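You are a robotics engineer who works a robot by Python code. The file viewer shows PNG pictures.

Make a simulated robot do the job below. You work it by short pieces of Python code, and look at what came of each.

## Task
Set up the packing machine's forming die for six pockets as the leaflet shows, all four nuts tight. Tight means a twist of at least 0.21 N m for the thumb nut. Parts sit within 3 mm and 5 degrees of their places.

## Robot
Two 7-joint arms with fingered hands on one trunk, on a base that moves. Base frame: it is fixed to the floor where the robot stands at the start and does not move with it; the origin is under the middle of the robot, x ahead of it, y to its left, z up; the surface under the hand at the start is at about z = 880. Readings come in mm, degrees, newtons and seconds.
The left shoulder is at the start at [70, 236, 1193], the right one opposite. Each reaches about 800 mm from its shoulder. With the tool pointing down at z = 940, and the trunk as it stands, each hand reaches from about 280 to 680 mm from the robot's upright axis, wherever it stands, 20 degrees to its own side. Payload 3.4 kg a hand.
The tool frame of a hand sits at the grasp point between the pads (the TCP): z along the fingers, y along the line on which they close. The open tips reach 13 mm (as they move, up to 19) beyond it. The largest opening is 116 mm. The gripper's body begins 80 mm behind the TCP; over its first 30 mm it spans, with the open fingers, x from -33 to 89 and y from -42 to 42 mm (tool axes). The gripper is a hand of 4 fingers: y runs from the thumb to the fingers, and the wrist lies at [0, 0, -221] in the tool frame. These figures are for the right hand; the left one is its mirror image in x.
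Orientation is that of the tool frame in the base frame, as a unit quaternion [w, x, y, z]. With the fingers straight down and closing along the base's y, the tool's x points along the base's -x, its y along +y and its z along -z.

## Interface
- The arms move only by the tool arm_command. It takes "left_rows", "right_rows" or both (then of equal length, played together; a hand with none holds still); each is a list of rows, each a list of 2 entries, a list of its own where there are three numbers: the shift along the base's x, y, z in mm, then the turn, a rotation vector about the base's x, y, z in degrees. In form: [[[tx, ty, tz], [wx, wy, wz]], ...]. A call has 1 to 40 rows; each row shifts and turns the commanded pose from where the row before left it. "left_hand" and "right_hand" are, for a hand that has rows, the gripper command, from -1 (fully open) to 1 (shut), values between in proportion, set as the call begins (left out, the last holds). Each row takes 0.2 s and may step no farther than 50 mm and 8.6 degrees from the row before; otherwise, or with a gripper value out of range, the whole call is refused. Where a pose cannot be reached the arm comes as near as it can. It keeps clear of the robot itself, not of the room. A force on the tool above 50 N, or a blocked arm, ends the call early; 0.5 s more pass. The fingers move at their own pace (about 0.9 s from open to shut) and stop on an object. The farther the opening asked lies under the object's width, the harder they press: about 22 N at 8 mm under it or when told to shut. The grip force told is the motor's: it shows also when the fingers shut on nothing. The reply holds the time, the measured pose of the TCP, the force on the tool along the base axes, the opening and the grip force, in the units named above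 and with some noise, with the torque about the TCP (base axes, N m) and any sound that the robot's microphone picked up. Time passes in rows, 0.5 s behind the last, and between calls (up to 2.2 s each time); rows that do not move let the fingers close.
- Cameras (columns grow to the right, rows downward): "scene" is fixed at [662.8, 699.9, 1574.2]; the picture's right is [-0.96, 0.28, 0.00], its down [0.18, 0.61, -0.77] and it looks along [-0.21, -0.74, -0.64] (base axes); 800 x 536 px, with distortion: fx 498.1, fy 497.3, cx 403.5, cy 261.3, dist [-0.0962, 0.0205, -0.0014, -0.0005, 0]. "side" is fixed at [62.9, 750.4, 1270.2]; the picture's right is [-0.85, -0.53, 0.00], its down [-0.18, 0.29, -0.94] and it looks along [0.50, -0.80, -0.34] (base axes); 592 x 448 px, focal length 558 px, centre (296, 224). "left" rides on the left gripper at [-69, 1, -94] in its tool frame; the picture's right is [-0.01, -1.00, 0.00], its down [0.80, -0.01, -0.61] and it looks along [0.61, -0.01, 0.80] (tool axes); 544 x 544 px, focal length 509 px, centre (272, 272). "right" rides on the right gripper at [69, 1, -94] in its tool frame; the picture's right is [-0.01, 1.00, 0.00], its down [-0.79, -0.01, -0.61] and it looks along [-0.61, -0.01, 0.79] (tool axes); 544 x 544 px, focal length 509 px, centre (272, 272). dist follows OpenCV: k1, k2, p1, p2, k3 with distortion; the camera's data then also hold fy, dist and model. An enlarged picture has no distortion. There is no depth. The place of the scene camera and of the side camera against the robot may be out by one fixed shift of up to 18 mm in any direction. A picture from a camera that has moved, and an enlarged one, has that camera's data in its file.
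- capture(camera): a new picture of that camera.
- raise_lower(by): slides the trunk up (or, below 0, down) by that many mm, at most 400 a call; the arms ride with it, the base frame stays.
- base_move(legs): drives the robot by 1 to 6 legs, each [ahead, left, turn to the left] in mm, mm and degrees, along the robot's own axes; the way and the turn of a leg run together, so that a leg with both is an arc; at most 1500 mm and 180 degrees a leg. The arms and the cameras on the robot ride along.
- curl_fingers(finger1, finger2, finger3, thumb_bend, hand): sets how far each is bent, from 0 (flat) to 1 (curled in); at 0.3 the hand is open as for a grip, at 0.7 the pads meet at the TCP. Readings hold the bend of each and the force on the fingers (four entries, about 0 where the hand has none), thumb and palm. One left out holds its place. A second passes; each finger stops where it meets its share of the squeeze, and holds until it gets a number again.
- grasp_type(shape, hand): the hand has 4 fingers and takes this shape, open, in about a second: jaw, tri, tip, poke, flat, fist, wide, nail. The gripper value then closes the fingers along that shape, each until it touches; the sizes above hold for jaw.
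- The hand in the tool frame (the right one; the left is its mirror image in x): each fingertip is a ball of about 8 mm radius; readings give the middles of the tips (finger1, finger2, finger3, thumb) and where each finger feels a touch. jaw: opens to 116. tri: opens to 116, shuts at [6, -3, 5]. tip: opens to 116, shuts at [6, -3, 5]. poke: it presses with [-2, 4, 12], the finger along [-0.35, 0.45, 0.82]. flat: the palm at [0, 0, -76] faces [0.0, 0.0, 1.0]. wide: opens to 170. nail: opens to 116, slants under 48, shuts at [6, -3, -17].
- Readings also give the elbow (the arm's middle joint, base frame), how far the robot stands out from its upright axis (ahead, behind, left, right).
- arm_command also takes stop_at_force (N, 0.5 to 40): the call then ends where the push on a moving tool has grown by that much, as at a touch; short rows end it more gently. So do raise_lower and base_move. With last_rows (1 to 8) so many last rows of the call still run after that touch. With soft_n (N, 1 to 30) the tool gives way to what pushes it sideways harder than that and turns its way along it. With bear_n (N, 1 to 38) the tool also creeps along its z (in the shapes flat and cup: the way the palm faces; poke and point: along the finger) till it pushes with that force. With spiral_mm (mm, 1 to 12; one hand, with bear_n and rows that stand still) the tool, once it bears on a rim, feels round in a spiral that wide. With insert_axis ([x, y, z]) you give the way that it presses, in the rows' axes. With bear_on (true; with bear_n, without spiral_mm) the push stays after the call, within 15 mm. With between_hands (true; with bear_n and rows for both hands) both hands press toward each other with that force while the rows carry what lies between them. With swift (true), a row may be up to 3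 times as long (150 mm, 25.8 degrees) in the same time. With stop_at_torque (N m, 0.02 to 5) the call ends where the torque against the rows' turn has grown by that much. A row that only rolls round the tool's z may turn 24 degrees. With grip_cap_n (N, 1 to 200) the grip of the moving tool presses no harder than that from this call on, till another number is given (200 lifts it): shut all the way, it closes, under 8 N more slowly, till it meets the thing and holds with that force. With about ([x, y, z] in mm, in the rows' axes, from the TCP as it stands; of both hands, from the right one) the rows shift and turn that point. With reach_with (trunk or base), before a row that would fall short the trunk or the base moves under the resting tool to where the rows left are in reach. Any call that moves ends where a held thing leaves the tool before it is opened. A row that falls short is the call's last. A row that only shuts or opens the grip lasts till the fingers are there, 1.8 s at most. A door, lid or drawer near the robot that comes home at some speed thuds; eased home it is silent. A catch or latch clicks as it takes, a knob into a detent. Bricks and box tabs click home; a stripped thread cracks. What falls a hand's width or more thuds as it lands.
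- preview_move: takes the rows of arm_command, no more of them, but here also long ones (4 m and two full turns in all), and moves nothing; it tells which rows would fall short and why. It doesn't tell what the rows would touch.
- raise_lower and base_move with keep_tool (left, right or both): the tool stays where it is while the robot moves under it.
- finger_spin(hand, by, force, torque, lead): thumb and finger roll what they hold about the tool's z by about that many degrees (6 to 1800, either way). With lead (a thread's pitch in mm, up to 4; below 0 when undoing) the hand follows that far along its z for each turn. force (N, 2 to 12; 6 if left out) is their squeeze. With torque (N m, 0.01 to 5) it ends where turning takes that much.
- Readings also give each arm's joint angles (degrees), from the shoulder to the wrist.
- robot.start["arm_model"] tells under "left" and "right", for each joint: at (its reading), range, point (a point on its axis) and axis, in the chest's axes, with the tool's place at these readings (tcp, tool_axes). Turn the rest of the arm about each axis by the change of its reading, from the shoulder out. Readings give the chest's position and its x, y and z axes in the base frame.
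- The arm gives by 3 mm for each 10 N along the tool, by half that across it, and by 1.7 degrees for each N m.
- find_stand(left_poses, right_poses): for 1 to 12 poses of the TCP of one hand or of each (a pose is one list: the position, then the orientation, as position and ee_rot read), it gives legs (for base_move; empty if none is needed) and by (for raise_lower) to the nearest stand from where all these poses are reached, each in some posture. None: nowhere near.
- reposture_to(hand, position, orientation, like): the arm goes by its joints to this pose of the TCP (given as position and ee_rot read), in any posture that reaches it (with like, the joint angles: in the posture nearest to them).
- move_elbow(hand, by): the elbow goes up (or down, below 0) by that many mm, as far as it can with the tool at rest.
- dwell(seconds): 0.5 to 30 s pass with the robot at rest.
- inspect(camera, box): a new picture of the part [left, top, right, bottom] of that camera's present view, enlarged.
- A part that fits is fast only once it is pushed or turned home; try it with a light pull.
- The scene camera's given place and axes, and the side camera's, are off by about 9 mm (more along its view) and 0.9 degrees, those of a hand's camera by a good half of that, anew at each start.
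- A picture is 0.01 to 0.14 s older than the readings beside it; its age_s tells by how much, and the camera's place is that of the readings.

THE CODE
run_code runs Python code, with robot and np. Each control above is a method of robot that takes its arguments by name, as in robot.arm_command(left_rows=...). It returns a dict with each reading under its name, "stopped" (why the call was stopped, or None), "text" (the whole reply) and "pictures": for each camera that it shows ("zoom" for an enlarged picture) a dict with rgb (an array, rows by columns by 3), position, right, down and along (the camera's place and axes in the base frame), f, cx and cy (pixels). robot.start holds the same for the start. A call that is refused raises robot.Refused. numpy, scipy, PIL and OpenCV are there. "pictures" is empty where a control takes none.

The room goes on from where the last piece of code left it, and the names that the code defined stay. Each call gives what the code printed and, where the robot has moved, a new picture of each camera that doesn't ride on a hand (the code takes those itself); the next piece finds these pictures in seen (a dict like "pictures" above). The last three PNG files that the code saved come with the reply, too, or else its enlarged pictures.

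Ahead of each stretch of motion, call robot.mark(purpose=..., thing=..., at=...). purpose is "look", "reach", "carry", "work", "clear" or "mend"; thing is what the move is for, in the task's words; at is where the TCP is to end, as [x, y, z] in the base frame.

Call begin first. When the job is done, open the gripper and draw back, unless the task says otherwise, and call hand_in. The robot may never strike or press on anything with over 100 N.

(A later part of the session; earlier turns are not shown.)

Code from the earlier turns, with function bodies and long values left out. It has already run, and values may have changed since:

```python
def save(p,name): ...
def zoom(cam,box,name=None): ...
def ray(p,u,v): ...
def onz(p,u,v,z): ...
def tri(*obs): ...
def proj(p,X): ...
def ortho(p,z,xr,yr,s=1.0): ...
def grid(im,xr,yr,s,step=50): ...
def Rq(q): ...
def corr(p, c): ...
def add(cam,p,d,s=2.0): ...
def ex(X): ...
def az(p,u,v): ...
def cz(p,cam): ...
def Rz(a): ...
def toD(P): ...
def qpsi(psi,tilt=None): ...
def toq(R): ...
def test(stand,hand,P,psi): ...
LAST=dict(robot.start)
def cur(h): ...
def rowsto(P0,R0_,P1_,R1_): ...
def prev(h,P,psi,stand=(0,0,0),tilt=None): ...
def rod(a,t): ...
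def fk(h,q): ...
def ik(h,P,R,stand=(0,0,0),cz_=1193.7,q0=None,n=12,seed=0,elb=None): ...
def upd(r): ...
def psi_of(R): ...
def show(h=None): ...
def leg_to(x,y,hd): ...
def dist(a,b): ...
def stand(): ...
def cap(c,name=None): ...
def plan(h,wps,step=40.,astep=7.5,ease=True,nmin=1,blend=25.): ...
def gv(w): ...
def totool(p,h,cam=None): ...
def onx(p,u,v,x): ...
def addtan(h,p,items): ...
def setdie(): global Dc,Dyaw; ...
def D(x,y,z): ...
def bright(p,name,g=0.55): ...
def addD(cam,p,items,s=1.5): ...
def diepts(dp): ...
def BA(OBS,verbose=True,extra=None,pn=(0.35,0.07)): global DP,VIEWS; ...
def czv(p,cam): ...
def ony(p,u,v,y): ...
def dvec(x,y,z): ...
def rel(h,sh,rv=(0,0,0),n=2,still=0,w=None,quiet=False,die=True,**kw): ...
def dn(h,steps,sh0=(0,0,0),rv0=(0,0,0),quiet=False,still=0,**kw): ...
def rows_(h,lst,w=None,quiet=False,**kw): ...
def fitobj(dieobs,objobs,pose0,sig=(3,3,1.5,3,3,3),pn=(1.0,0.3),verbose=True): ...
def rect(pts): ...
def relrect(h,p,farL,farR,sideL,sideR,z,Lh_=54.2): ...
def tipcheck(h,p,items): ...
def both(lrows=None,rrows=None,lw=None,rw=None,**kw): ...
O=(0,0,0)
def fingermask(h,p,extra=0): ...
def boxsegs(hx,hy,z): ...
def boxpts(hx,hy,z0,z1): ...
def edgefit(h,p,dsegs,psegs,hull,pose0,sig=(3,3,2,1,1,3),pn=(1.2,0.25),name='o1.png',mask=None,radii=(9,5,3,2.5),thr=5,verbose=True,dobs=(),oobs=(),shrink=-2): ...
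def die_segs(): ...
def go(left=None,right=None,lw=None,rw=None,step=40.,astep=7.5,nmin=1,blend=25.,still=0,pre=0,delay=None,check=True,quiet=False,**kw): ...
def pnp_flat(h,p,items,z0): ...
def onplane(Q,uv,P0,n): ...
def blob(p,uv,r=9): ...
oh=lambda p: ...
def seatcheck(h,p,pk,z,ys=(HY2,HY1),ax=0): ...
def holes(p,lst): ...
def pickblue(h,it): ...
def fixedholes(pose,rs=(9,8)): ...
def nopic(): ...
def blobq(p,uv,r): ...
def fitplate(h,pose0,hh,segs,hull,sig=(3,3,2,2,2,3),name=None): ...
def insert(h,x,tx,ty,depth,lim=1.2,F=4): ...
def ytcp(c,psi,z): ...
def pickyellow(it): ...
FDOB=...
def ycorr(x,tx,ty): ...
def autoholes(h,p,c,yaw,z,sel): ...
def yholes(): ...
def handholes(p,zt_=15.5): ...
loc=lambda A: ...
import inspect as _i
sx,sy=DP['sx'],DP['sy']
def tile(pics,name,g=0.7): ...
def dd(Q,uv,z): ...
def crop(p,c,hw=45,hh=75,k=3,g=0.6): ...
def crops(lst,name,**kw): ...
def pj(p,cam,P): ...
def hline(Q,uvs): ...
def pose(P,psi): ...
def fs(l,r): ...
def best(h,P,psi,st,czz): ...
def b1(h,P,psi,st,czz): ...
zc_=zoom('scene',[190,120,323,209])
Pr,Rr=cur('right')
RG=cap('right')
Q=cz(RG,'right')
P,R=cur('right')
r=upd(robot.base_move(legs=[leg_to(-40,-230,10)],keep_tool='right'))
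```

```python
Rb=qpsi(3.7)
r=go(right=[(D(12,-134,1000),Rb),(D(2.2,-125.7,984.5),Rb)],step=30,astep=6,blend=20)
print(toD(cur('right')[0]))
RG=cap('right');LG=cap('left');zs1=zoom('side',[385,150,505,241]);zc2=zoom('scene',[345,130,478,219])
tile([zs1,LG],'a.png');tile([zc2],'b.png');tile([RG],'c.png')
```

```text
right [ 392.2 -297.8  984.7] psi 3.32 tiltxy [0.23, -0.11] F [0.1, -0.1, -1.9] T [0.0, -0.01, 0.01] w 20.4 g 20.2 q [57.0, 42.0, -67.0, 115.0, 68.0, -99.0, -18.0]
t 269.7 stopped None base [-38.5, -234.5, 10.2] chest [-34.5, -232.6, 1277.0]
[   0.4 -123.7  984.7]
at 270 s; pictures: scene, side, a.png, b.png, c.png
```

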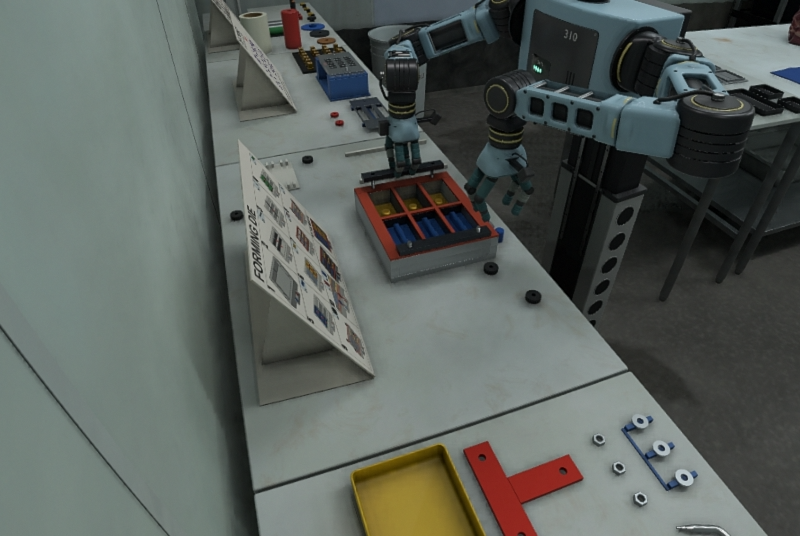

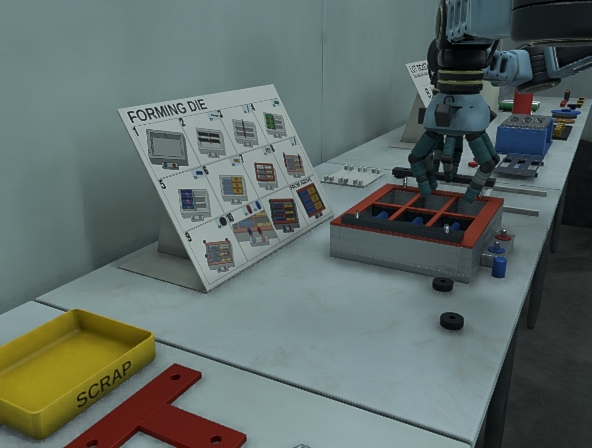

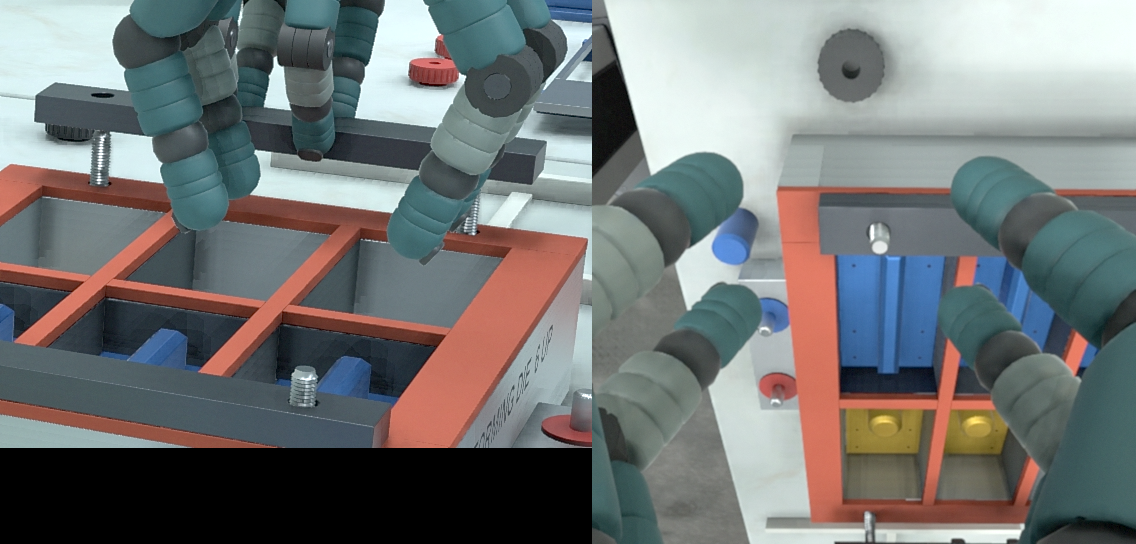

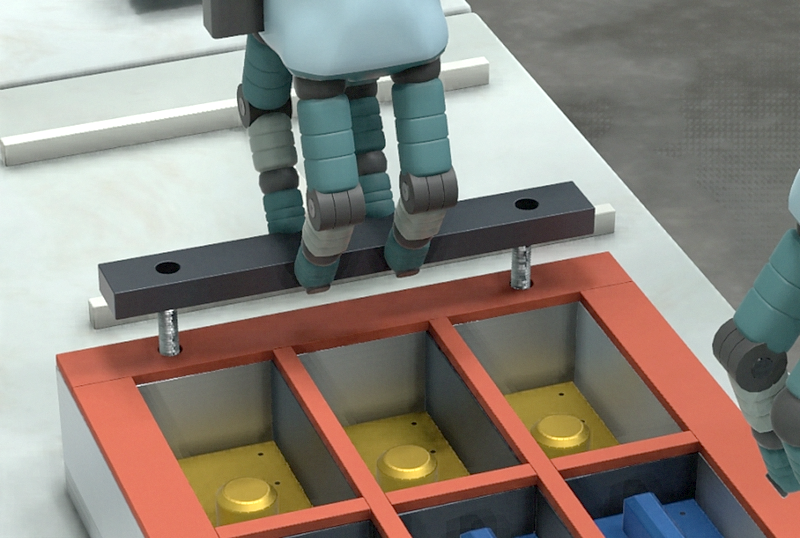

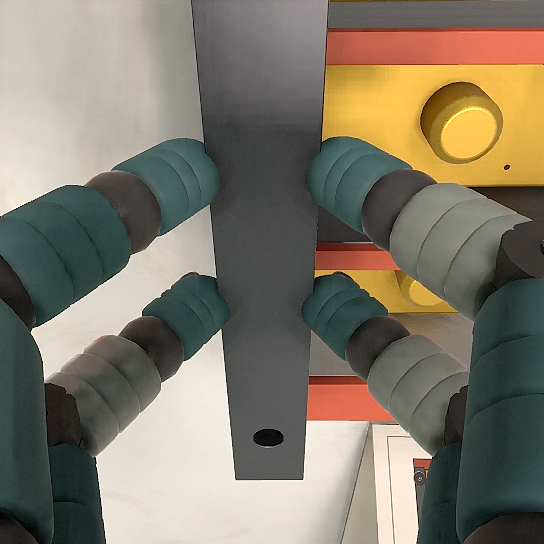

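```python
za=zoom('side',[380,150,479,225]);zb=zoom('side',[420,150,519,225])
crops([(za,pj(za,'side',D(sx,-sy,964))),(zb,pj(zb,'side',D(-sx-8,-sy,964))),(zc2,pj(zc2,'scene',D(sx,-sy,964))),(zc2,pj(zc2,'scene',D(-sx,-sy,964)))],'a.png',hw=50,hh=85)
tile([za,zb],'b.png')
zl1=zoom('left',[200,454,380,544]);tile([zl1],'c.png')
```

```text
[(101, 80), (334, 137), (117, 220), (470, 154)]
at 270 s; pictures: a.png, b.png, c.png
```

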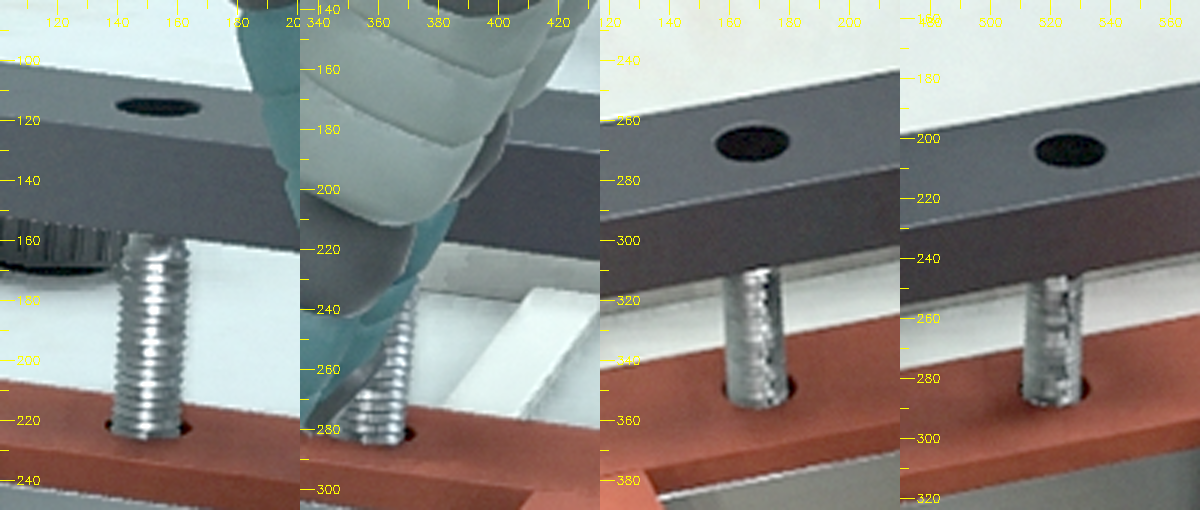

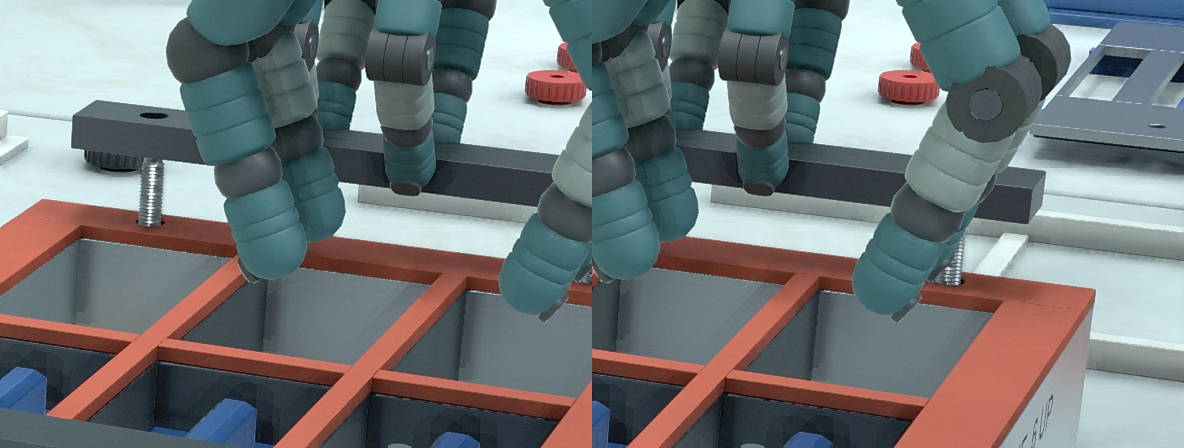

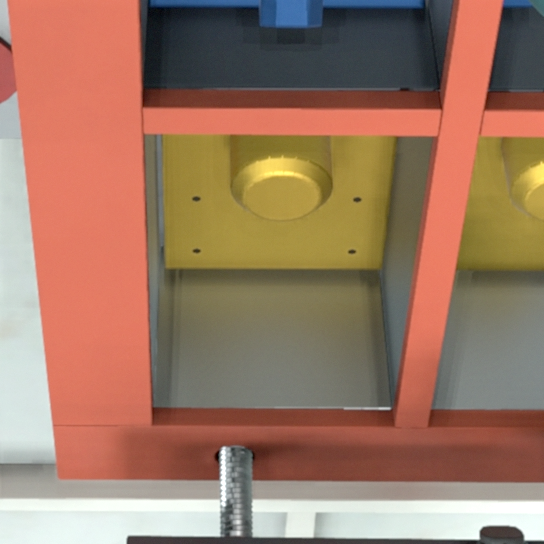

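```python
hl,hw_,th=99.2,11.85,11.6
dob=[('side',za,(152.5,173.3),'sx,-sy,zt','sx,-sy,zs'),('side',za,(149.8,222.7),'sx,-sy,zt+5'),
('side',zb,(358.5,282),'-sx,-sy,zt+5'),
('scene',zc2,(168.3,316.7),'sx,-sy,zt','sx,-sy,zs'),('scene',zc2,(169.3,350.7),'sx,-sy,zt+5'),
('scene',zc2,(521.8,250.7),'-sx,-sy,zt','-sx,-sy,zs'),('scene',zc2,(520.7,284.7),'-sx,-sy,zt+5')]
oob=[('side',za,(153.5,115.3),(sx,0,0)),('scene',zc2,(167.8,267.8),(sx,0,0)),('scene',zc2,(526.8,204),(-sx,0,0))]
oc=[('side',za,(72,115),(hl,hw_,0)),('side',za,(72,148),(hl,hw_,-th)),('side',za,(96,100),(hl,-hw_,0)),
('side',zb,(1030-592,187),(-hl,hw_,0)),('side',zb,(1045-592,172),(-hl,-hw_,0)),('side',zb,(1029-592,222),(-hl,hw_,-th)),
('scene',zc2,(99,264),(hl,-hw_,0)),('scene',zc2,(113,293),(hl,hw_,0)),('scene',zc2,(114,320),(hl,hw_,-th)),
('scene',zc2,(572,181),(-hl,-hw_,0)),('scene',zc2,(595,207),(-hl,hw_,0)),('scene',zc2,(594,235),(-hl,hw_,-th))]
x=fitobj(dob*3+FDOB,oob*3+oc,np.array([0,-128,982,0,0,0.]),sig=(3,3,2,1,2,3),verbose=True)
Q=cz(RG,'right');print(dd(Q,(268.5,437.5),982.3),[dd(Q,uv,943.9) for uv in [(330,30),(540,28),(325,65),(310,420)]])
```

```text
pose [0.03, -124.29, 982.43, 0.17, -0.07, -0.46] sd [0.33, 0.81, 0.44, 0.86, 0.26, 0.47]
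cams ['scene', 'side'] [0.26, 0.36, 0.7, 0.02, -0.02, -0.05, 0.01, 0.64, 0.7, 0.0, -0.01, -0.18]
res [[0.3], [0.1, -0.1], [-1.3, -0.5], [0.1], [0.5, -0.5], [-0.3], [-0.3, -0.7], [0.3], [0.1, -0.1], [-1.3, -0.5], [0.1], [0.5, -0.5], [-0.3], [-0.3, -0.7], [0.3], [0.1, -0.1], [-1.3, -0.5], [0.1], [0.5, -0.5], [-0.3], [-0.3, -0.7], [0.4, 1.3], [0.5, 0.2], [-0.5, 0.2], [-0.3, 0.1], [-0.2, -0.0], [-0.5, 0.1], [-0.7, 0.1], [0.8, -0.2], [0.1, 0.3], [0.0, 0.3], [-0.1, 0.0], [-0.0, 0.7], [-0.4, 0.2], [0.6, 0.6], [-0.3, 0.3], [0.3, 0.6], [1.0, -0.4], [0.9, 0.4], [-0.1, -0.5], [-0.4, 0.9], [-0.1, 0.2], [0.8, 0.1], [1.0, 0.8], [-0.3, -0.0], [0.2, 0.0], [-0.0, 0.1], [-0.1, 0.1], [0.2, 0.0], [-0.0, 0.1], [-0.1, 0.1], [0.2, 0.0], [-0.0, 0.1], [-0.1, 0.1], [0.9, -0.2], [0.1, -0.2], [0.6, 0.0], [-0.6, 0.1], [-0.9, -0.7], [-1.9, 0.3], [0.1, 0.1], [1.1, 0.2], [1.4, -0.1], [-0.1, -0.1], [-0.4, 0.3], [-0.5, -0.7]]
[75.4, -124.8, 982.3] [[-36.6, -108.0, 943.9], [-36.4, -56.8, 943.9], [-28.4, -108.8, 943.9], [119.2, -107.9, 943.9]]
at 270 s; pictures: none, as the robot has not moved
```

```python
r=rows_('right',[(0,-2.0,-1.2,0,0,0.25),(0,-1.3,-1.2,0,0,0.2)],stop_at_force=4)
za=zoom('side',[380,150,479,225]);zb=zoom('side',[420,150,519,225]);zc2=zoom('scene',[345,130,478,219]);RG=cap('right')
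crops([(za,pj(za,'side',D(sx,-sy,964))),(zb,pj(zb,'side',D(-sx-22,-sy,970))),(zc2,pj(zc2,'scene',D(sx,-sy,964))),(zc2,pj(zc2,'scene',D(-sx,-sy,964)))],'a.png',hw=50,hh=85)
Q=cz(RG,'right');print(dd(Q,(268.5,437.5),cur('right')[0][2]-2.4));nopic()
```

```text
moved(die) [1.23, -4.48, -2.3] rot [0.12, 0.23, 0.58] TCP(die) [   1.6 -128.2  982.4]
right [ 393.7 -302.2  982.4] psi 3.90 tiltxy [0.0, 0.0] F [-0.2, -0.3, -1.6] T [0.01, -0.01, 0.02] w 20.4 g 20.4 q [57.0, 43.0, -67.0, 115.0, 68.0, -99.0, -19.0]
t 270.5 stopped None base [-38.5, -234.5, 10.2] chest [-34.3, -232.6, 1277.5]
tips [[18.9, 17.5, 3.8], [-19.5, 17.5, 3.2], [-18.7, -17.9, 4.2], [17.4, -17.3, 3.9]] ff [18.6, 18.9, 19.0, 0.0, 18.5, 0.0]
[(101, 80), (382, 125), (117, 220), (470, 154)]
[74.2, -128.8, 980.0]
at 270 s; pictures: scene, side, a.png, none.png
```

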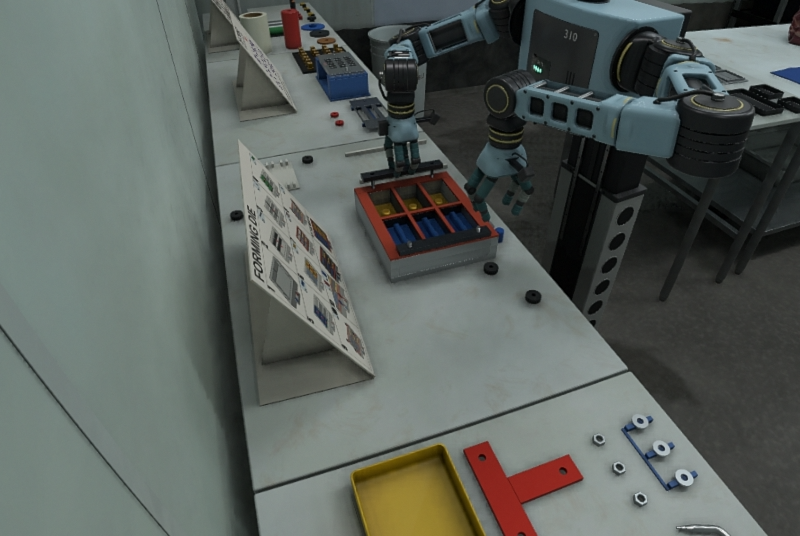

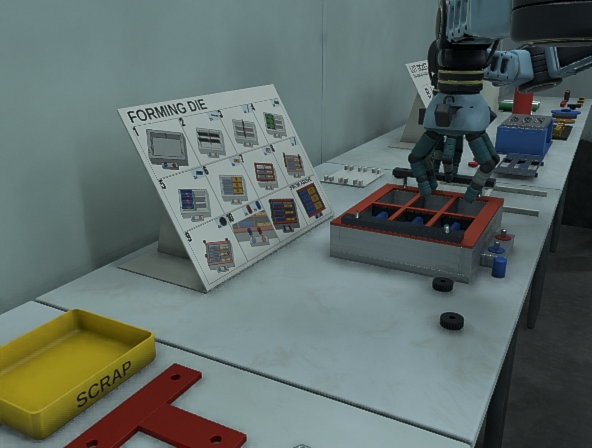

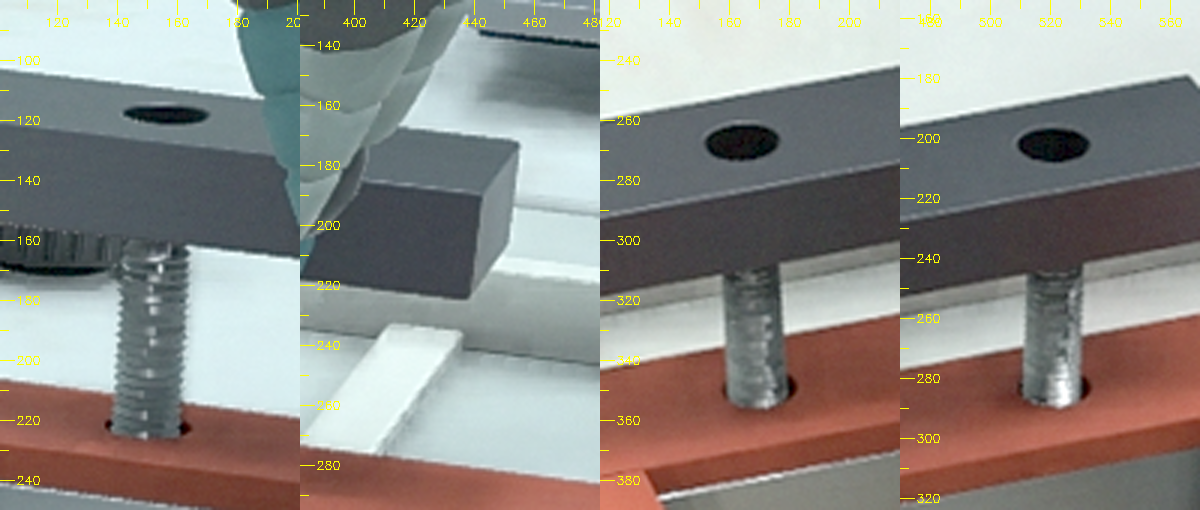

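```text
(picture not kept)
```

```python
dob=[(c,{'side':{id(0):0},'scene':0} and p_,uv,*pt) for (c,p_,uv,*pt) in dob]
oob=[('side',za,(101+166/3,80+114.5/3),(sx,0,0)),('scene',zc2,(117+142/3,220+142/3),(sx,0,0)),('scene',zc2,(470+153.5/3,154+144.5/3),(-sx,0,0))]
oc=[('side',zb,(382+181/3,125+194/3),(-hl,hw_,0)),('side',zb,(382+219/3,125+141/3),(-hl,-hw_,0)),('side',zb,(382+169/3,125+298/3),(-hl,hw_,-th))]
x=fitobj(dob*3+FDOB,oob*3+oc,np.array([0,-128,980,0,0,0.]),sig=(3,3,2,1,2,3),verbose=False);print(np.round(x,2).tolist())
```

```text
[-0.05, -129.23, 980.46, -0.01, -0.23, 0.55]
at 270 s; pictures: none, as the robot has not moved
```

```python
r=rows_('right',[(0,0.3,-1.5,0,0,-0.1),(0,0.1,-1.5,0,0,-0.05),(0,0,-2),(0,0,-2.5),(0,0,-3.5),(0,0,-4),(0,0,-4),(0,0,-3),(0,0,-1.5),(0,0,-1.2),(0,0,-1)],stop_at_force=4)
za=zoom('side',[380,150,510,248]);zc2=zoom('scene',[345,130,478,219]);tile([za],'a.png');tile([zc2],'b.png')
```

```text
moved(die) [-0.37, 0.42, -22.9] rot [-0.11, 0.0, -0.23] TCP(die) [   1.3 -127.8  959.5]
right [ 393.3 -301.8  959.5] psi 3.67 tiltxy [0.0, -0.11] F [2.0, 1.0, 2.9] T [-0.01, 0.01, -0.08] w 20.4 g 20.0 q [55.0, 43.0, -68.0, 114.0, 65.0, -96.0, -20.0]
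t 272.9 stopped None base [-38.5, -234.5, 10.2] chest [-34.5, -232.2, 1277.6]
tips [[18.9, 17.5, 3.8], [-19.1, 16.1, 4.0], [-18.7, -17.9, 4.2], [17.4, -17.3, 3.9]] ff [19.9, 18.6, 19.9, 0.0, 17.8, 0.0]
at 273 s; pictures: scene, side, a.png, b.png
```

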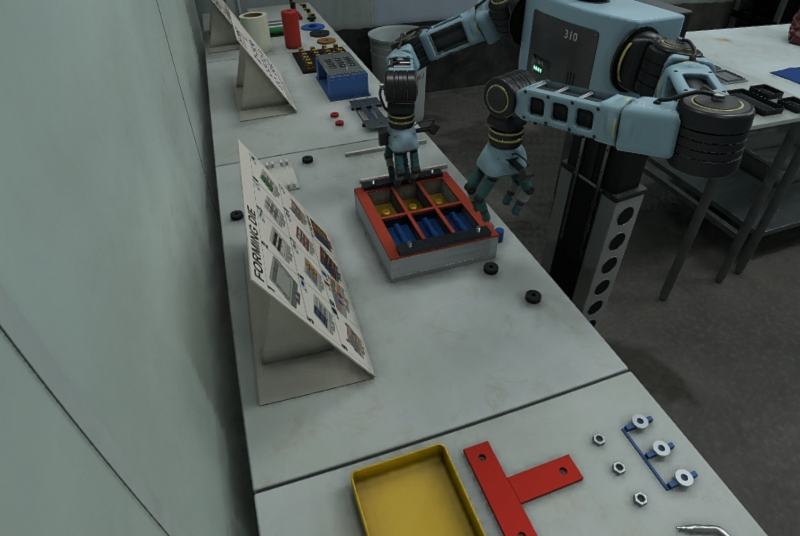

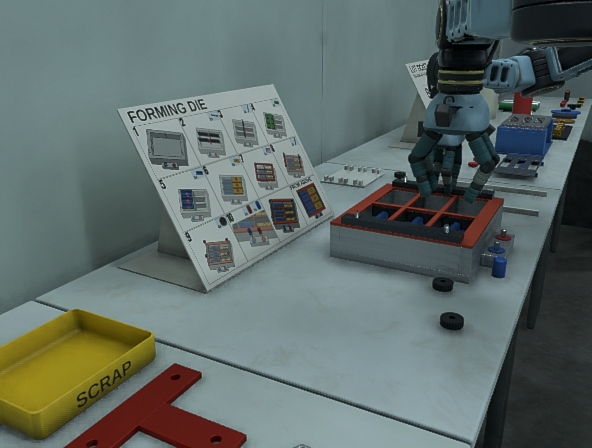

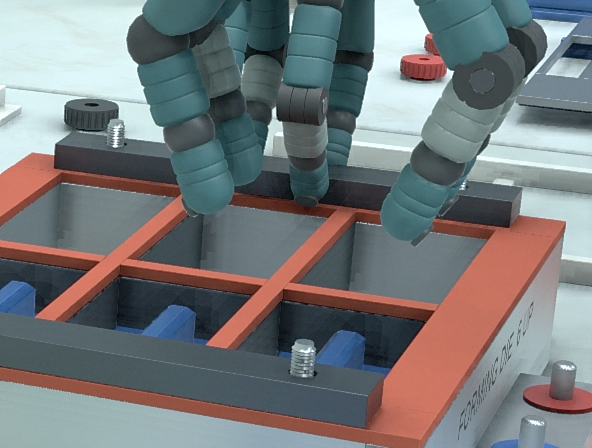

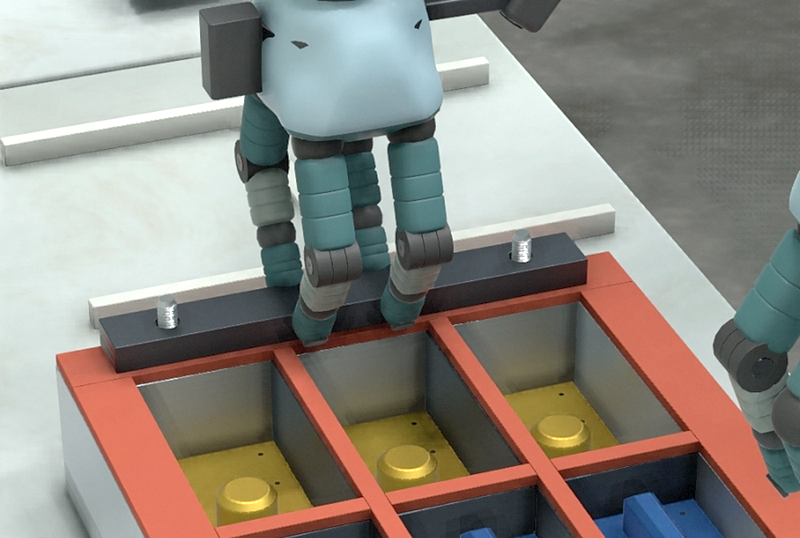

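```python
Q=cz(LG,'left');print('nutA',dd(Q,(851.5-592,70),893.9),'bluecap',onz(Q,731-592,248,909).round(1),'nips',onz(Q,764-592,331,916.3).round(1),onz(Q,777-592,402,916.3).round(1))
Pr,Rr=cur('right')
robot.mark(purpose='clear',thing='clamp bar',at=(Pr+[0,0,40]).tolist())
r=go(right=[(Pr+[0,0,35],Rr)],rw=36,pre=2,step=25)
robot.mark(purpose='reach',thing='thumb nut',at=[592.3,-589.7,895])
r=go(right=[([450,-400,1005],qpsi(3.5)),([585,-585,965],qpsi(3.5)),([592.3,-589.7,925],qpsi(3.5))],left=[(D(-87,177.5,985),qpsi(93.5))],rw=30,lw=30,step=35)
RG=cap('right');LG=cap('left');tile([LG,RG],'a.png');zc2=zoom('scene',[345,130,478,219]);tile([zc2],'b.png')
```

```text
nutA [-86.9, 176.2, 893.9] bluecap [226.5 -97.3 909. ] nips [ 242.9 -151.5  916.3] [ 248.4 -217.5  916.3]
right [ 392.7 -301.1  991.6] psi 3.90 tiltxy [0.0, -0.11] F [0.2, -0.4, 0.1] T [-0.02, -0.02, 0.02] w 37.1 g 0.0 q [59.0, 44.0, -67.0, 115.0, 70.0, -99.0, -18.0]
t 275.0 stopped None base [-38.5, -234.5, 10.2] chest [-34.5, -232.5, 1277.7]
left [285.6  -3.5 984.6] psi 93.24 tiltxy [-0.25, 0.24] F [0.8, 0.4, -0.6] T [0.02, 0.0, 0.0] w 29.5 g 0.2 q [89.0, 56.0, -103.0, 129.0, -100.0, 80.0, 67.0]
t 279.0 stopped None base [-38.5, -234.5, 10.2] chest [-34.9, -232.9, 1277.9]
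right [ 593.3 -590.   923.9] psi 3.55 tiltxy [-0.01, 0.23] F [-0.1, 0.3, 0.0] T [-0.01, 0.01, -0.01] w 29.8 g 0.0 q [62.0, 47.0, -60.0, 48.0, 71.0, -83.0, -86.0]
t 279.0 stopped None base [-38.5, -234.5, 10.2] chest [-34.9, -232.9, 1277.9]
at 279 s; pictures: scene, side, a.png, b.png
```

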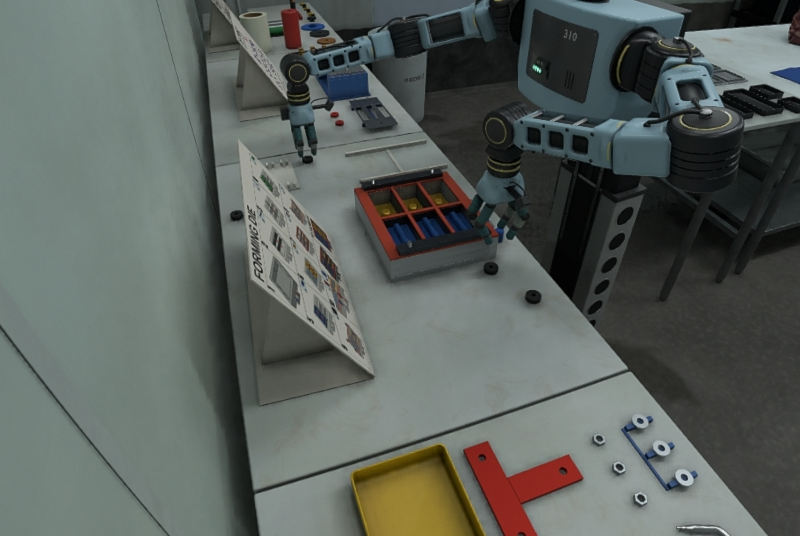

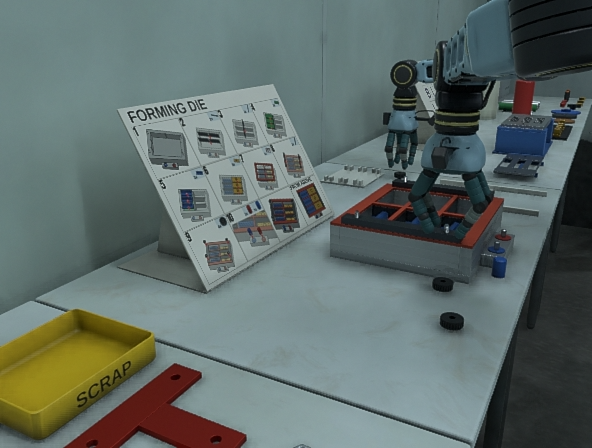

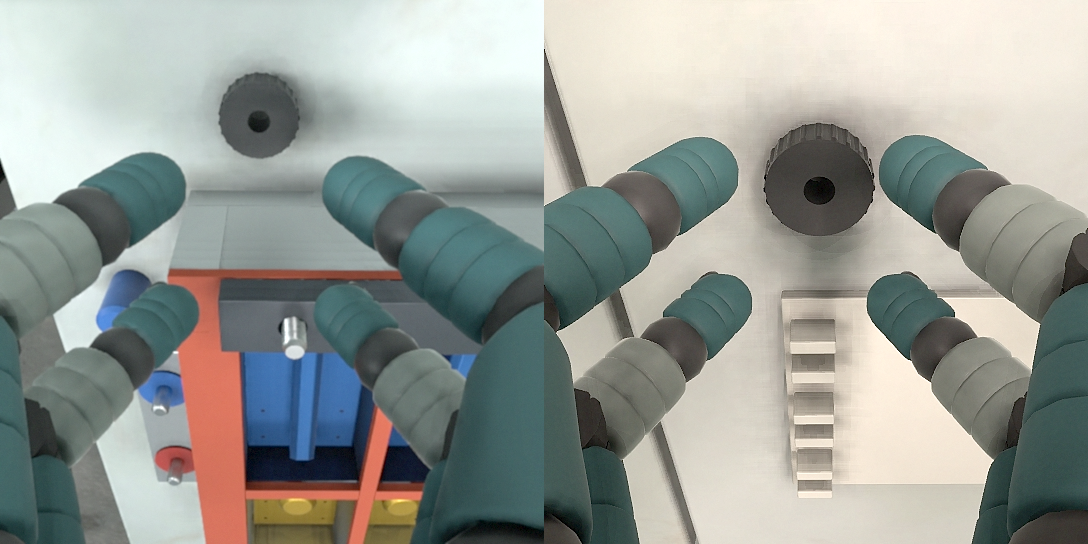

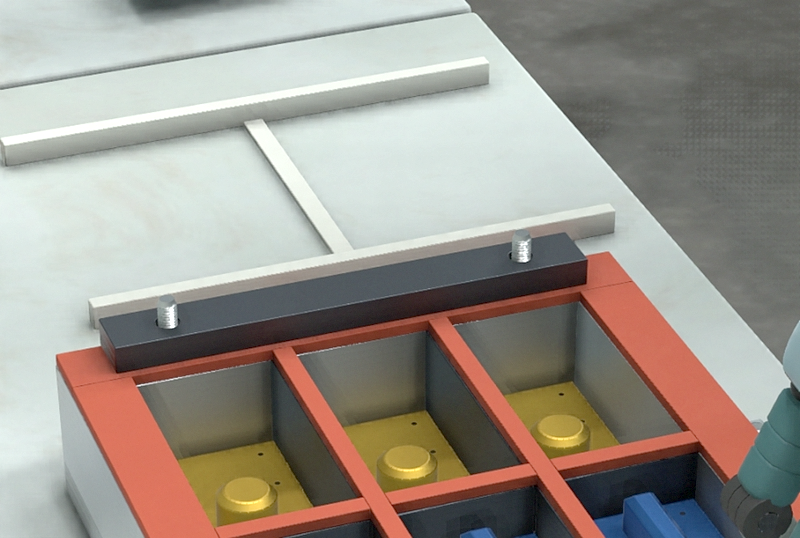

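```python
def tooln(h,pic,uv,z):
    P,R=cur(h);return (R.T@(onz(cz(pic,h),uv[0],uv[1],z)-P)).round(2)
def toolz(h,pic,uv,tz):
    P,R=cur(h);o,d=ray(cz(pic,h),*uv);o=R.T@(o-P);d=R.T@d;return (o+d*(tz-o[2])/d[2]).round(2)
b=[toolz('right',RG,uv,5) for uv in [(158,172),(372,171),(177.7,303),(353.3,303)]];print(b,np.mean(b,0),LAST['right_fingertips'])
print('nutC',tooln('right',RG,(819.5-544,190),893.9),tooln('right',RG,(765-544,186),893.9),tooln('right',RG,(874-544,186),893.9),tooln('right',RG,(819.5-544,236),893.9))
b=[toolz('left',LG,uv,5) for uv in [(149.5,188),(358,191),(168.5,313),(344,315)]];print(b,np.mean(b,0),LAST['left_fingertips'])
print('nutA',tooln('left',LG,(259,121),893.9),dd(cz(LG,'left'),(259,121),893.9),'frame edge',dd(cz(LG,'left'),(250,276),943.9),'stud',dd(cz(LG,'left'),(295,352),966.3))
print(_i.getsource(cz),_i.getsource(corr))
```

```text
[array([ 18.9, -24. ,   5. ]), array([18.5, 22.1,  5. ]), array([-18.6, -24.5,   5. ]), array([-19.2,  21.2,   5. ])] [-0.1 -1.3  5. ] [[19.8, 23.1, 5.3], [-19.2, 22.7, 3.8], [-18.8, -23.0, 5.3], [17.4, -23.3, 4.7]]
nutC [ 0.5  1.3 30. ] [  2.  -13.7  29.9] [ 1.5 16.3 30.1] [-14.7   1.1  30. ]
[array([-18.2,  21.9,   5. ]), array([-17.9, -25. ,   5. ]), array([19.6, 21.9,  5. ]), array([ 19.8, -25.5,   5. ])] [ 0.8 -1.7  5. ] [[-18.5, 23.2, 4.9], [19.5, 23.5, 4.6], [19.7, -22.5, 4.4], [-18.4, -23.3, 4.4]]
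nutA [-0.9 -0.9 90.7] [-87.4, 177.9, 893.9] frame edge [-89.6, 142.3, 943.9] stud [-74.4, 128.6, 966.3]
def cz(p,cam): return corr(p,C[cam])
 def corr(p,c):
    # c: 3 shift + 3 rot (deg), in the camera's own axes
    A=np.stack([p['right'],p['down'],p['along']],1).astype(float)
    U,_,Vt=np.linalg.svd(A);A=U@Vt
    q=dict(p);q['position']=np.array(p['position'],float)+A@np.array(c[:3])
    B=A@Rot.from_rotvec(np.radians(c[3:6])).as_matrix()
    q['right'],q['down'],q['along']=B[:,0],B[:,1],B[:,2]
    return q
at 279 s; pictures: none, as the robot has not moved
```

```python
def seq(dxy,steps,n=2):
    v=dvec(dxy[0],dxy[1],0);return [(v[0]/n,v[1]/n,-s) if i<n else (0,0,-s) for i,s in enumerate(steps)]
L=seq((-0.8,1.6),[5]*16+[4,3,1.5,1]);Rr_=[O]*11+seq((-0.5,2.2),[4.5,4.5,4.5,4.5,3.5,3,2,1.3,0.9])
r=both(L,Rr_,stop_at_force=3)
RG=cap('right');LG=cap('left');tile([LG,RG],'a.png');zs1=zoom('side',[385,215,505,306]);tile([zs1],'b.png')
```

```text
left [284.2  -1.3 895.9] psi 93.32 tiltxy [0.24, 0.09] F [-0.7, -0.1, 0.7] T [0.01, 0.0, 0.0] w 29.5 g 0.1 q [79.0, 52.0, -110.0, 122.0, -112.0, 70.0, 68.0]
t 283.4 stopped None base [-38.5, -234.5, 10.2] chest [-34.1, -233.8, 1280.4]
  tips [[-18.5, 23.2, 4.9], [19.5, 23.5, 4.6], [19.7, -22.5, 4.4], [-18.4, -23.3, 4.4]] ff [0.0, 0.1, 0.1, 0.0, 0.1, 0.0]
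right [ 592.3 -588.5  895.6] psi 3.55 tiltxy [-0.13, 0.34] F [-0.4, -0.3, 0.2] T [0.02, 0.02, -0.02] w 29.8 g 0.2 q [60.0, 44.0, -60.0, 43.0, 70.0, -79.0, -88.0]
t 283.4 stopped None base [-38.5, -234.5, 10.2] chest [-34.1, -233.8, 1280.4]
  tips [[19.8, 23.1, 5.3], [-19.2, 22.7, 3.8], [-18.8, -23.0, 5.3], [17.4, -23.3, 4.7]] ff [0.1, 0.0, 0.1, 0.1, 0.0, 0.0]
at 283 s; pictures: scene, side, a.png, b.png
```

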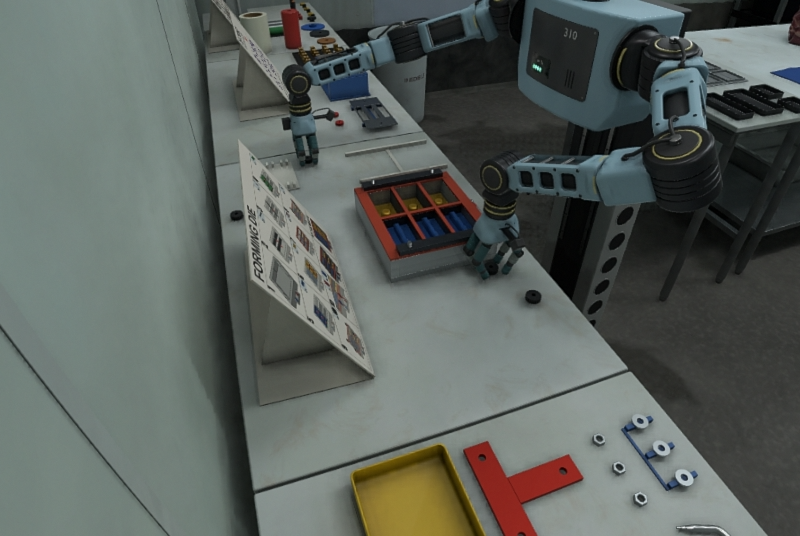

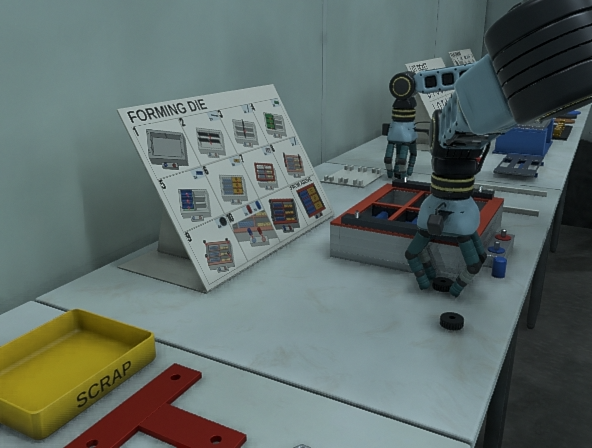

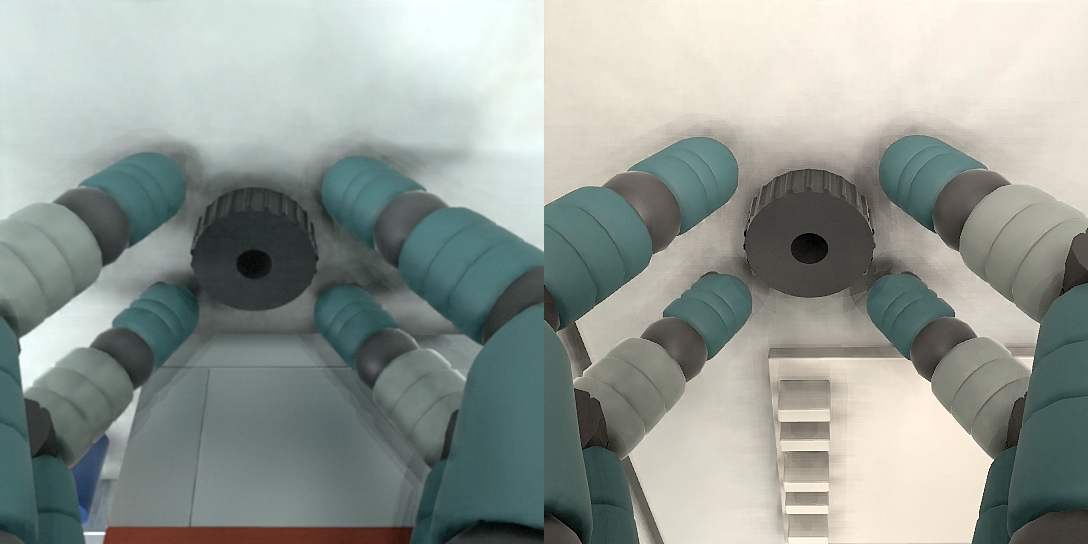

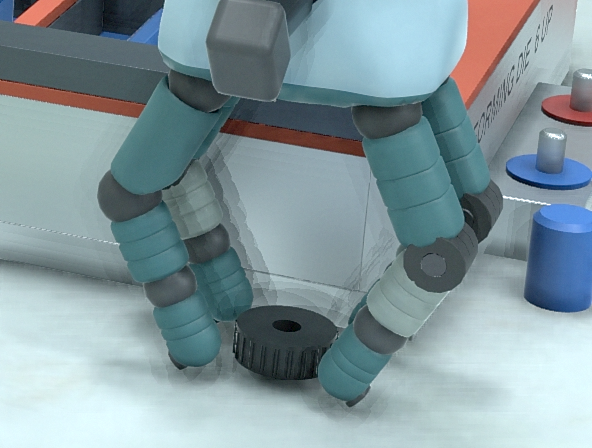

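```python
print(tooln('right',RG,(809-544,248),893.9),tooln('left',LG,(254,264),893.9))
r=both([(0,0,-0.4)]+[O]*4,[(0,0,-0.4)]+[O]*4,lw=0,rw=0,grip_cap_n=10)
RG=cap('right');LG=cap('left');tile([LG,RG],'a.png');zs1=zoom('side',[385,215,505,306]);tile([zs1],'b.png')
```

```text
[-0.2 -1.3  1.7] [ 0.2 -2.4  2. ]
left [286.2  -1.7 897. ] psi 93.32 tiltxy [0.32, 0.17] F [0.0, 0.2, -0.5] T [-0.01, 0.05, 0.0] w 0.0 g 10.0 q [79.0, 52.0, -110.0, 122.0, -113.0, 70.0, 68.0]
t 285.4 stopped None base [-38.5, -234.5, 10.2] chest [-34.1, -233.7, 1280.4]
  tips [[-18.8, 8.1, 4.9], [19.0, 5.3, 2.6], [19.5, -4.4, 5.5], [-18.8, -2.9, 3.6]] ff [0.1, 0.0, 0.1, 0.0, 0.0, 0.1]
right [ 592.3 -588.5  895.6] psi 3.55 tiltxy [-0.13, 0.34] F [-0.2, -0.3, 0.0] T [0.0, -0.01, -0.02] w 3.7 g 7.5 q [60.0, 44.0, -60.0, 43.0, 70.0, -79.0, -88.0]
t 285.4 stopped None base [-38.5, -234.5, 10.2] chest [-34.1, -233.7, 1280.4]
  tips [[18.7, 5.8, 4.4], [-19.1, 6.9, 2.3], [-18.4, -7.4, 3.6], [18.5, -6.9, 2.9]] ff [10.5, 3.8, 8.0, 0.2, 0.1, 0.1]
at 285 s; pictures: scene, side, a.png, b.png
```

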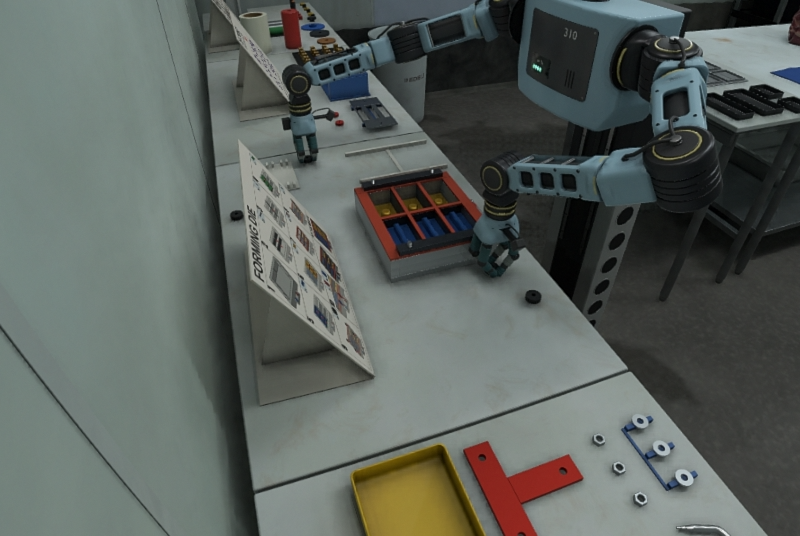

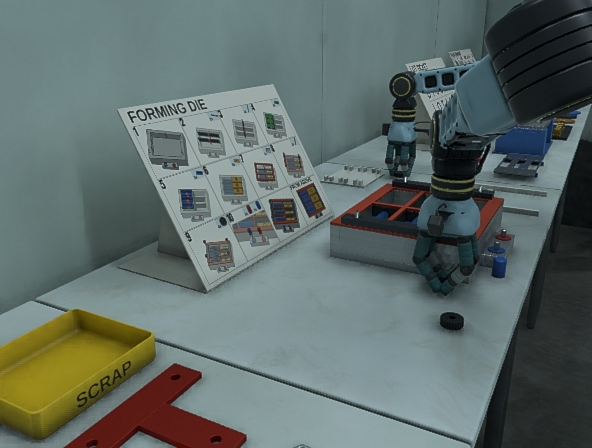

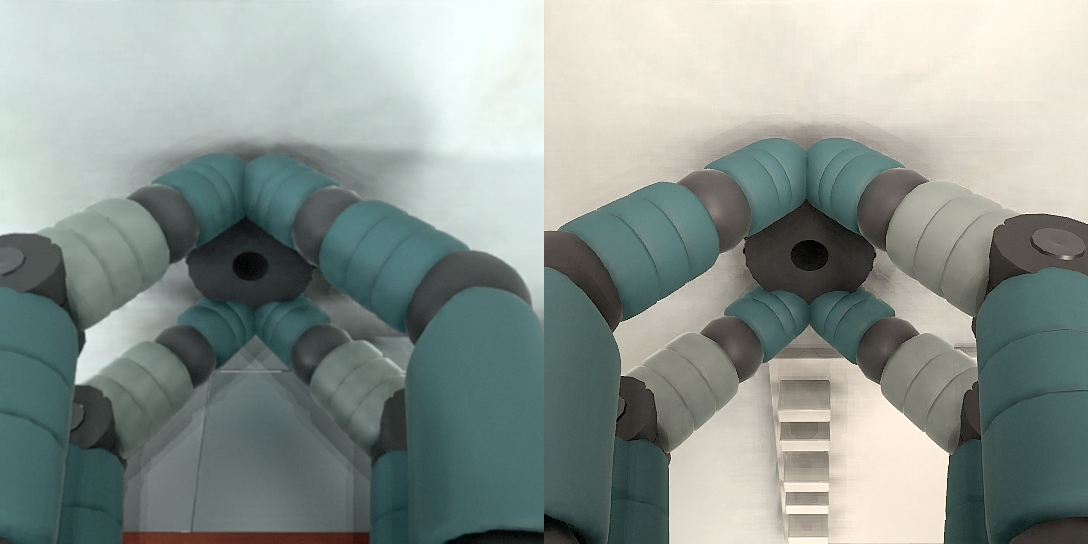

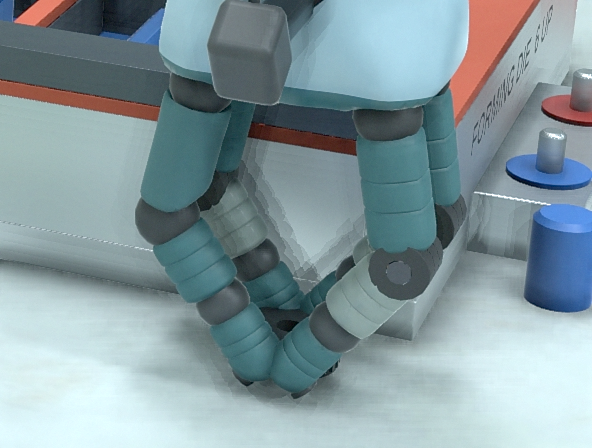

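```python
t=robot.capture(camera='left');print(t['text'])
zl1=zoom('left',[140,130,370,360]);zr1=zoom('right',[150,120,380,350]);tile([zl1,zr1],'a.png',0.55)
zc2=zoom('scene',[440,225,573,314]);tile([zc2],'b.png',0.6)
zs1=zoom('side',[395,240,494,315]);tile([zs1],'c.png',0.55)
```

```text
taken
at 285 s; pictures: a.png, b.png, c.png
```

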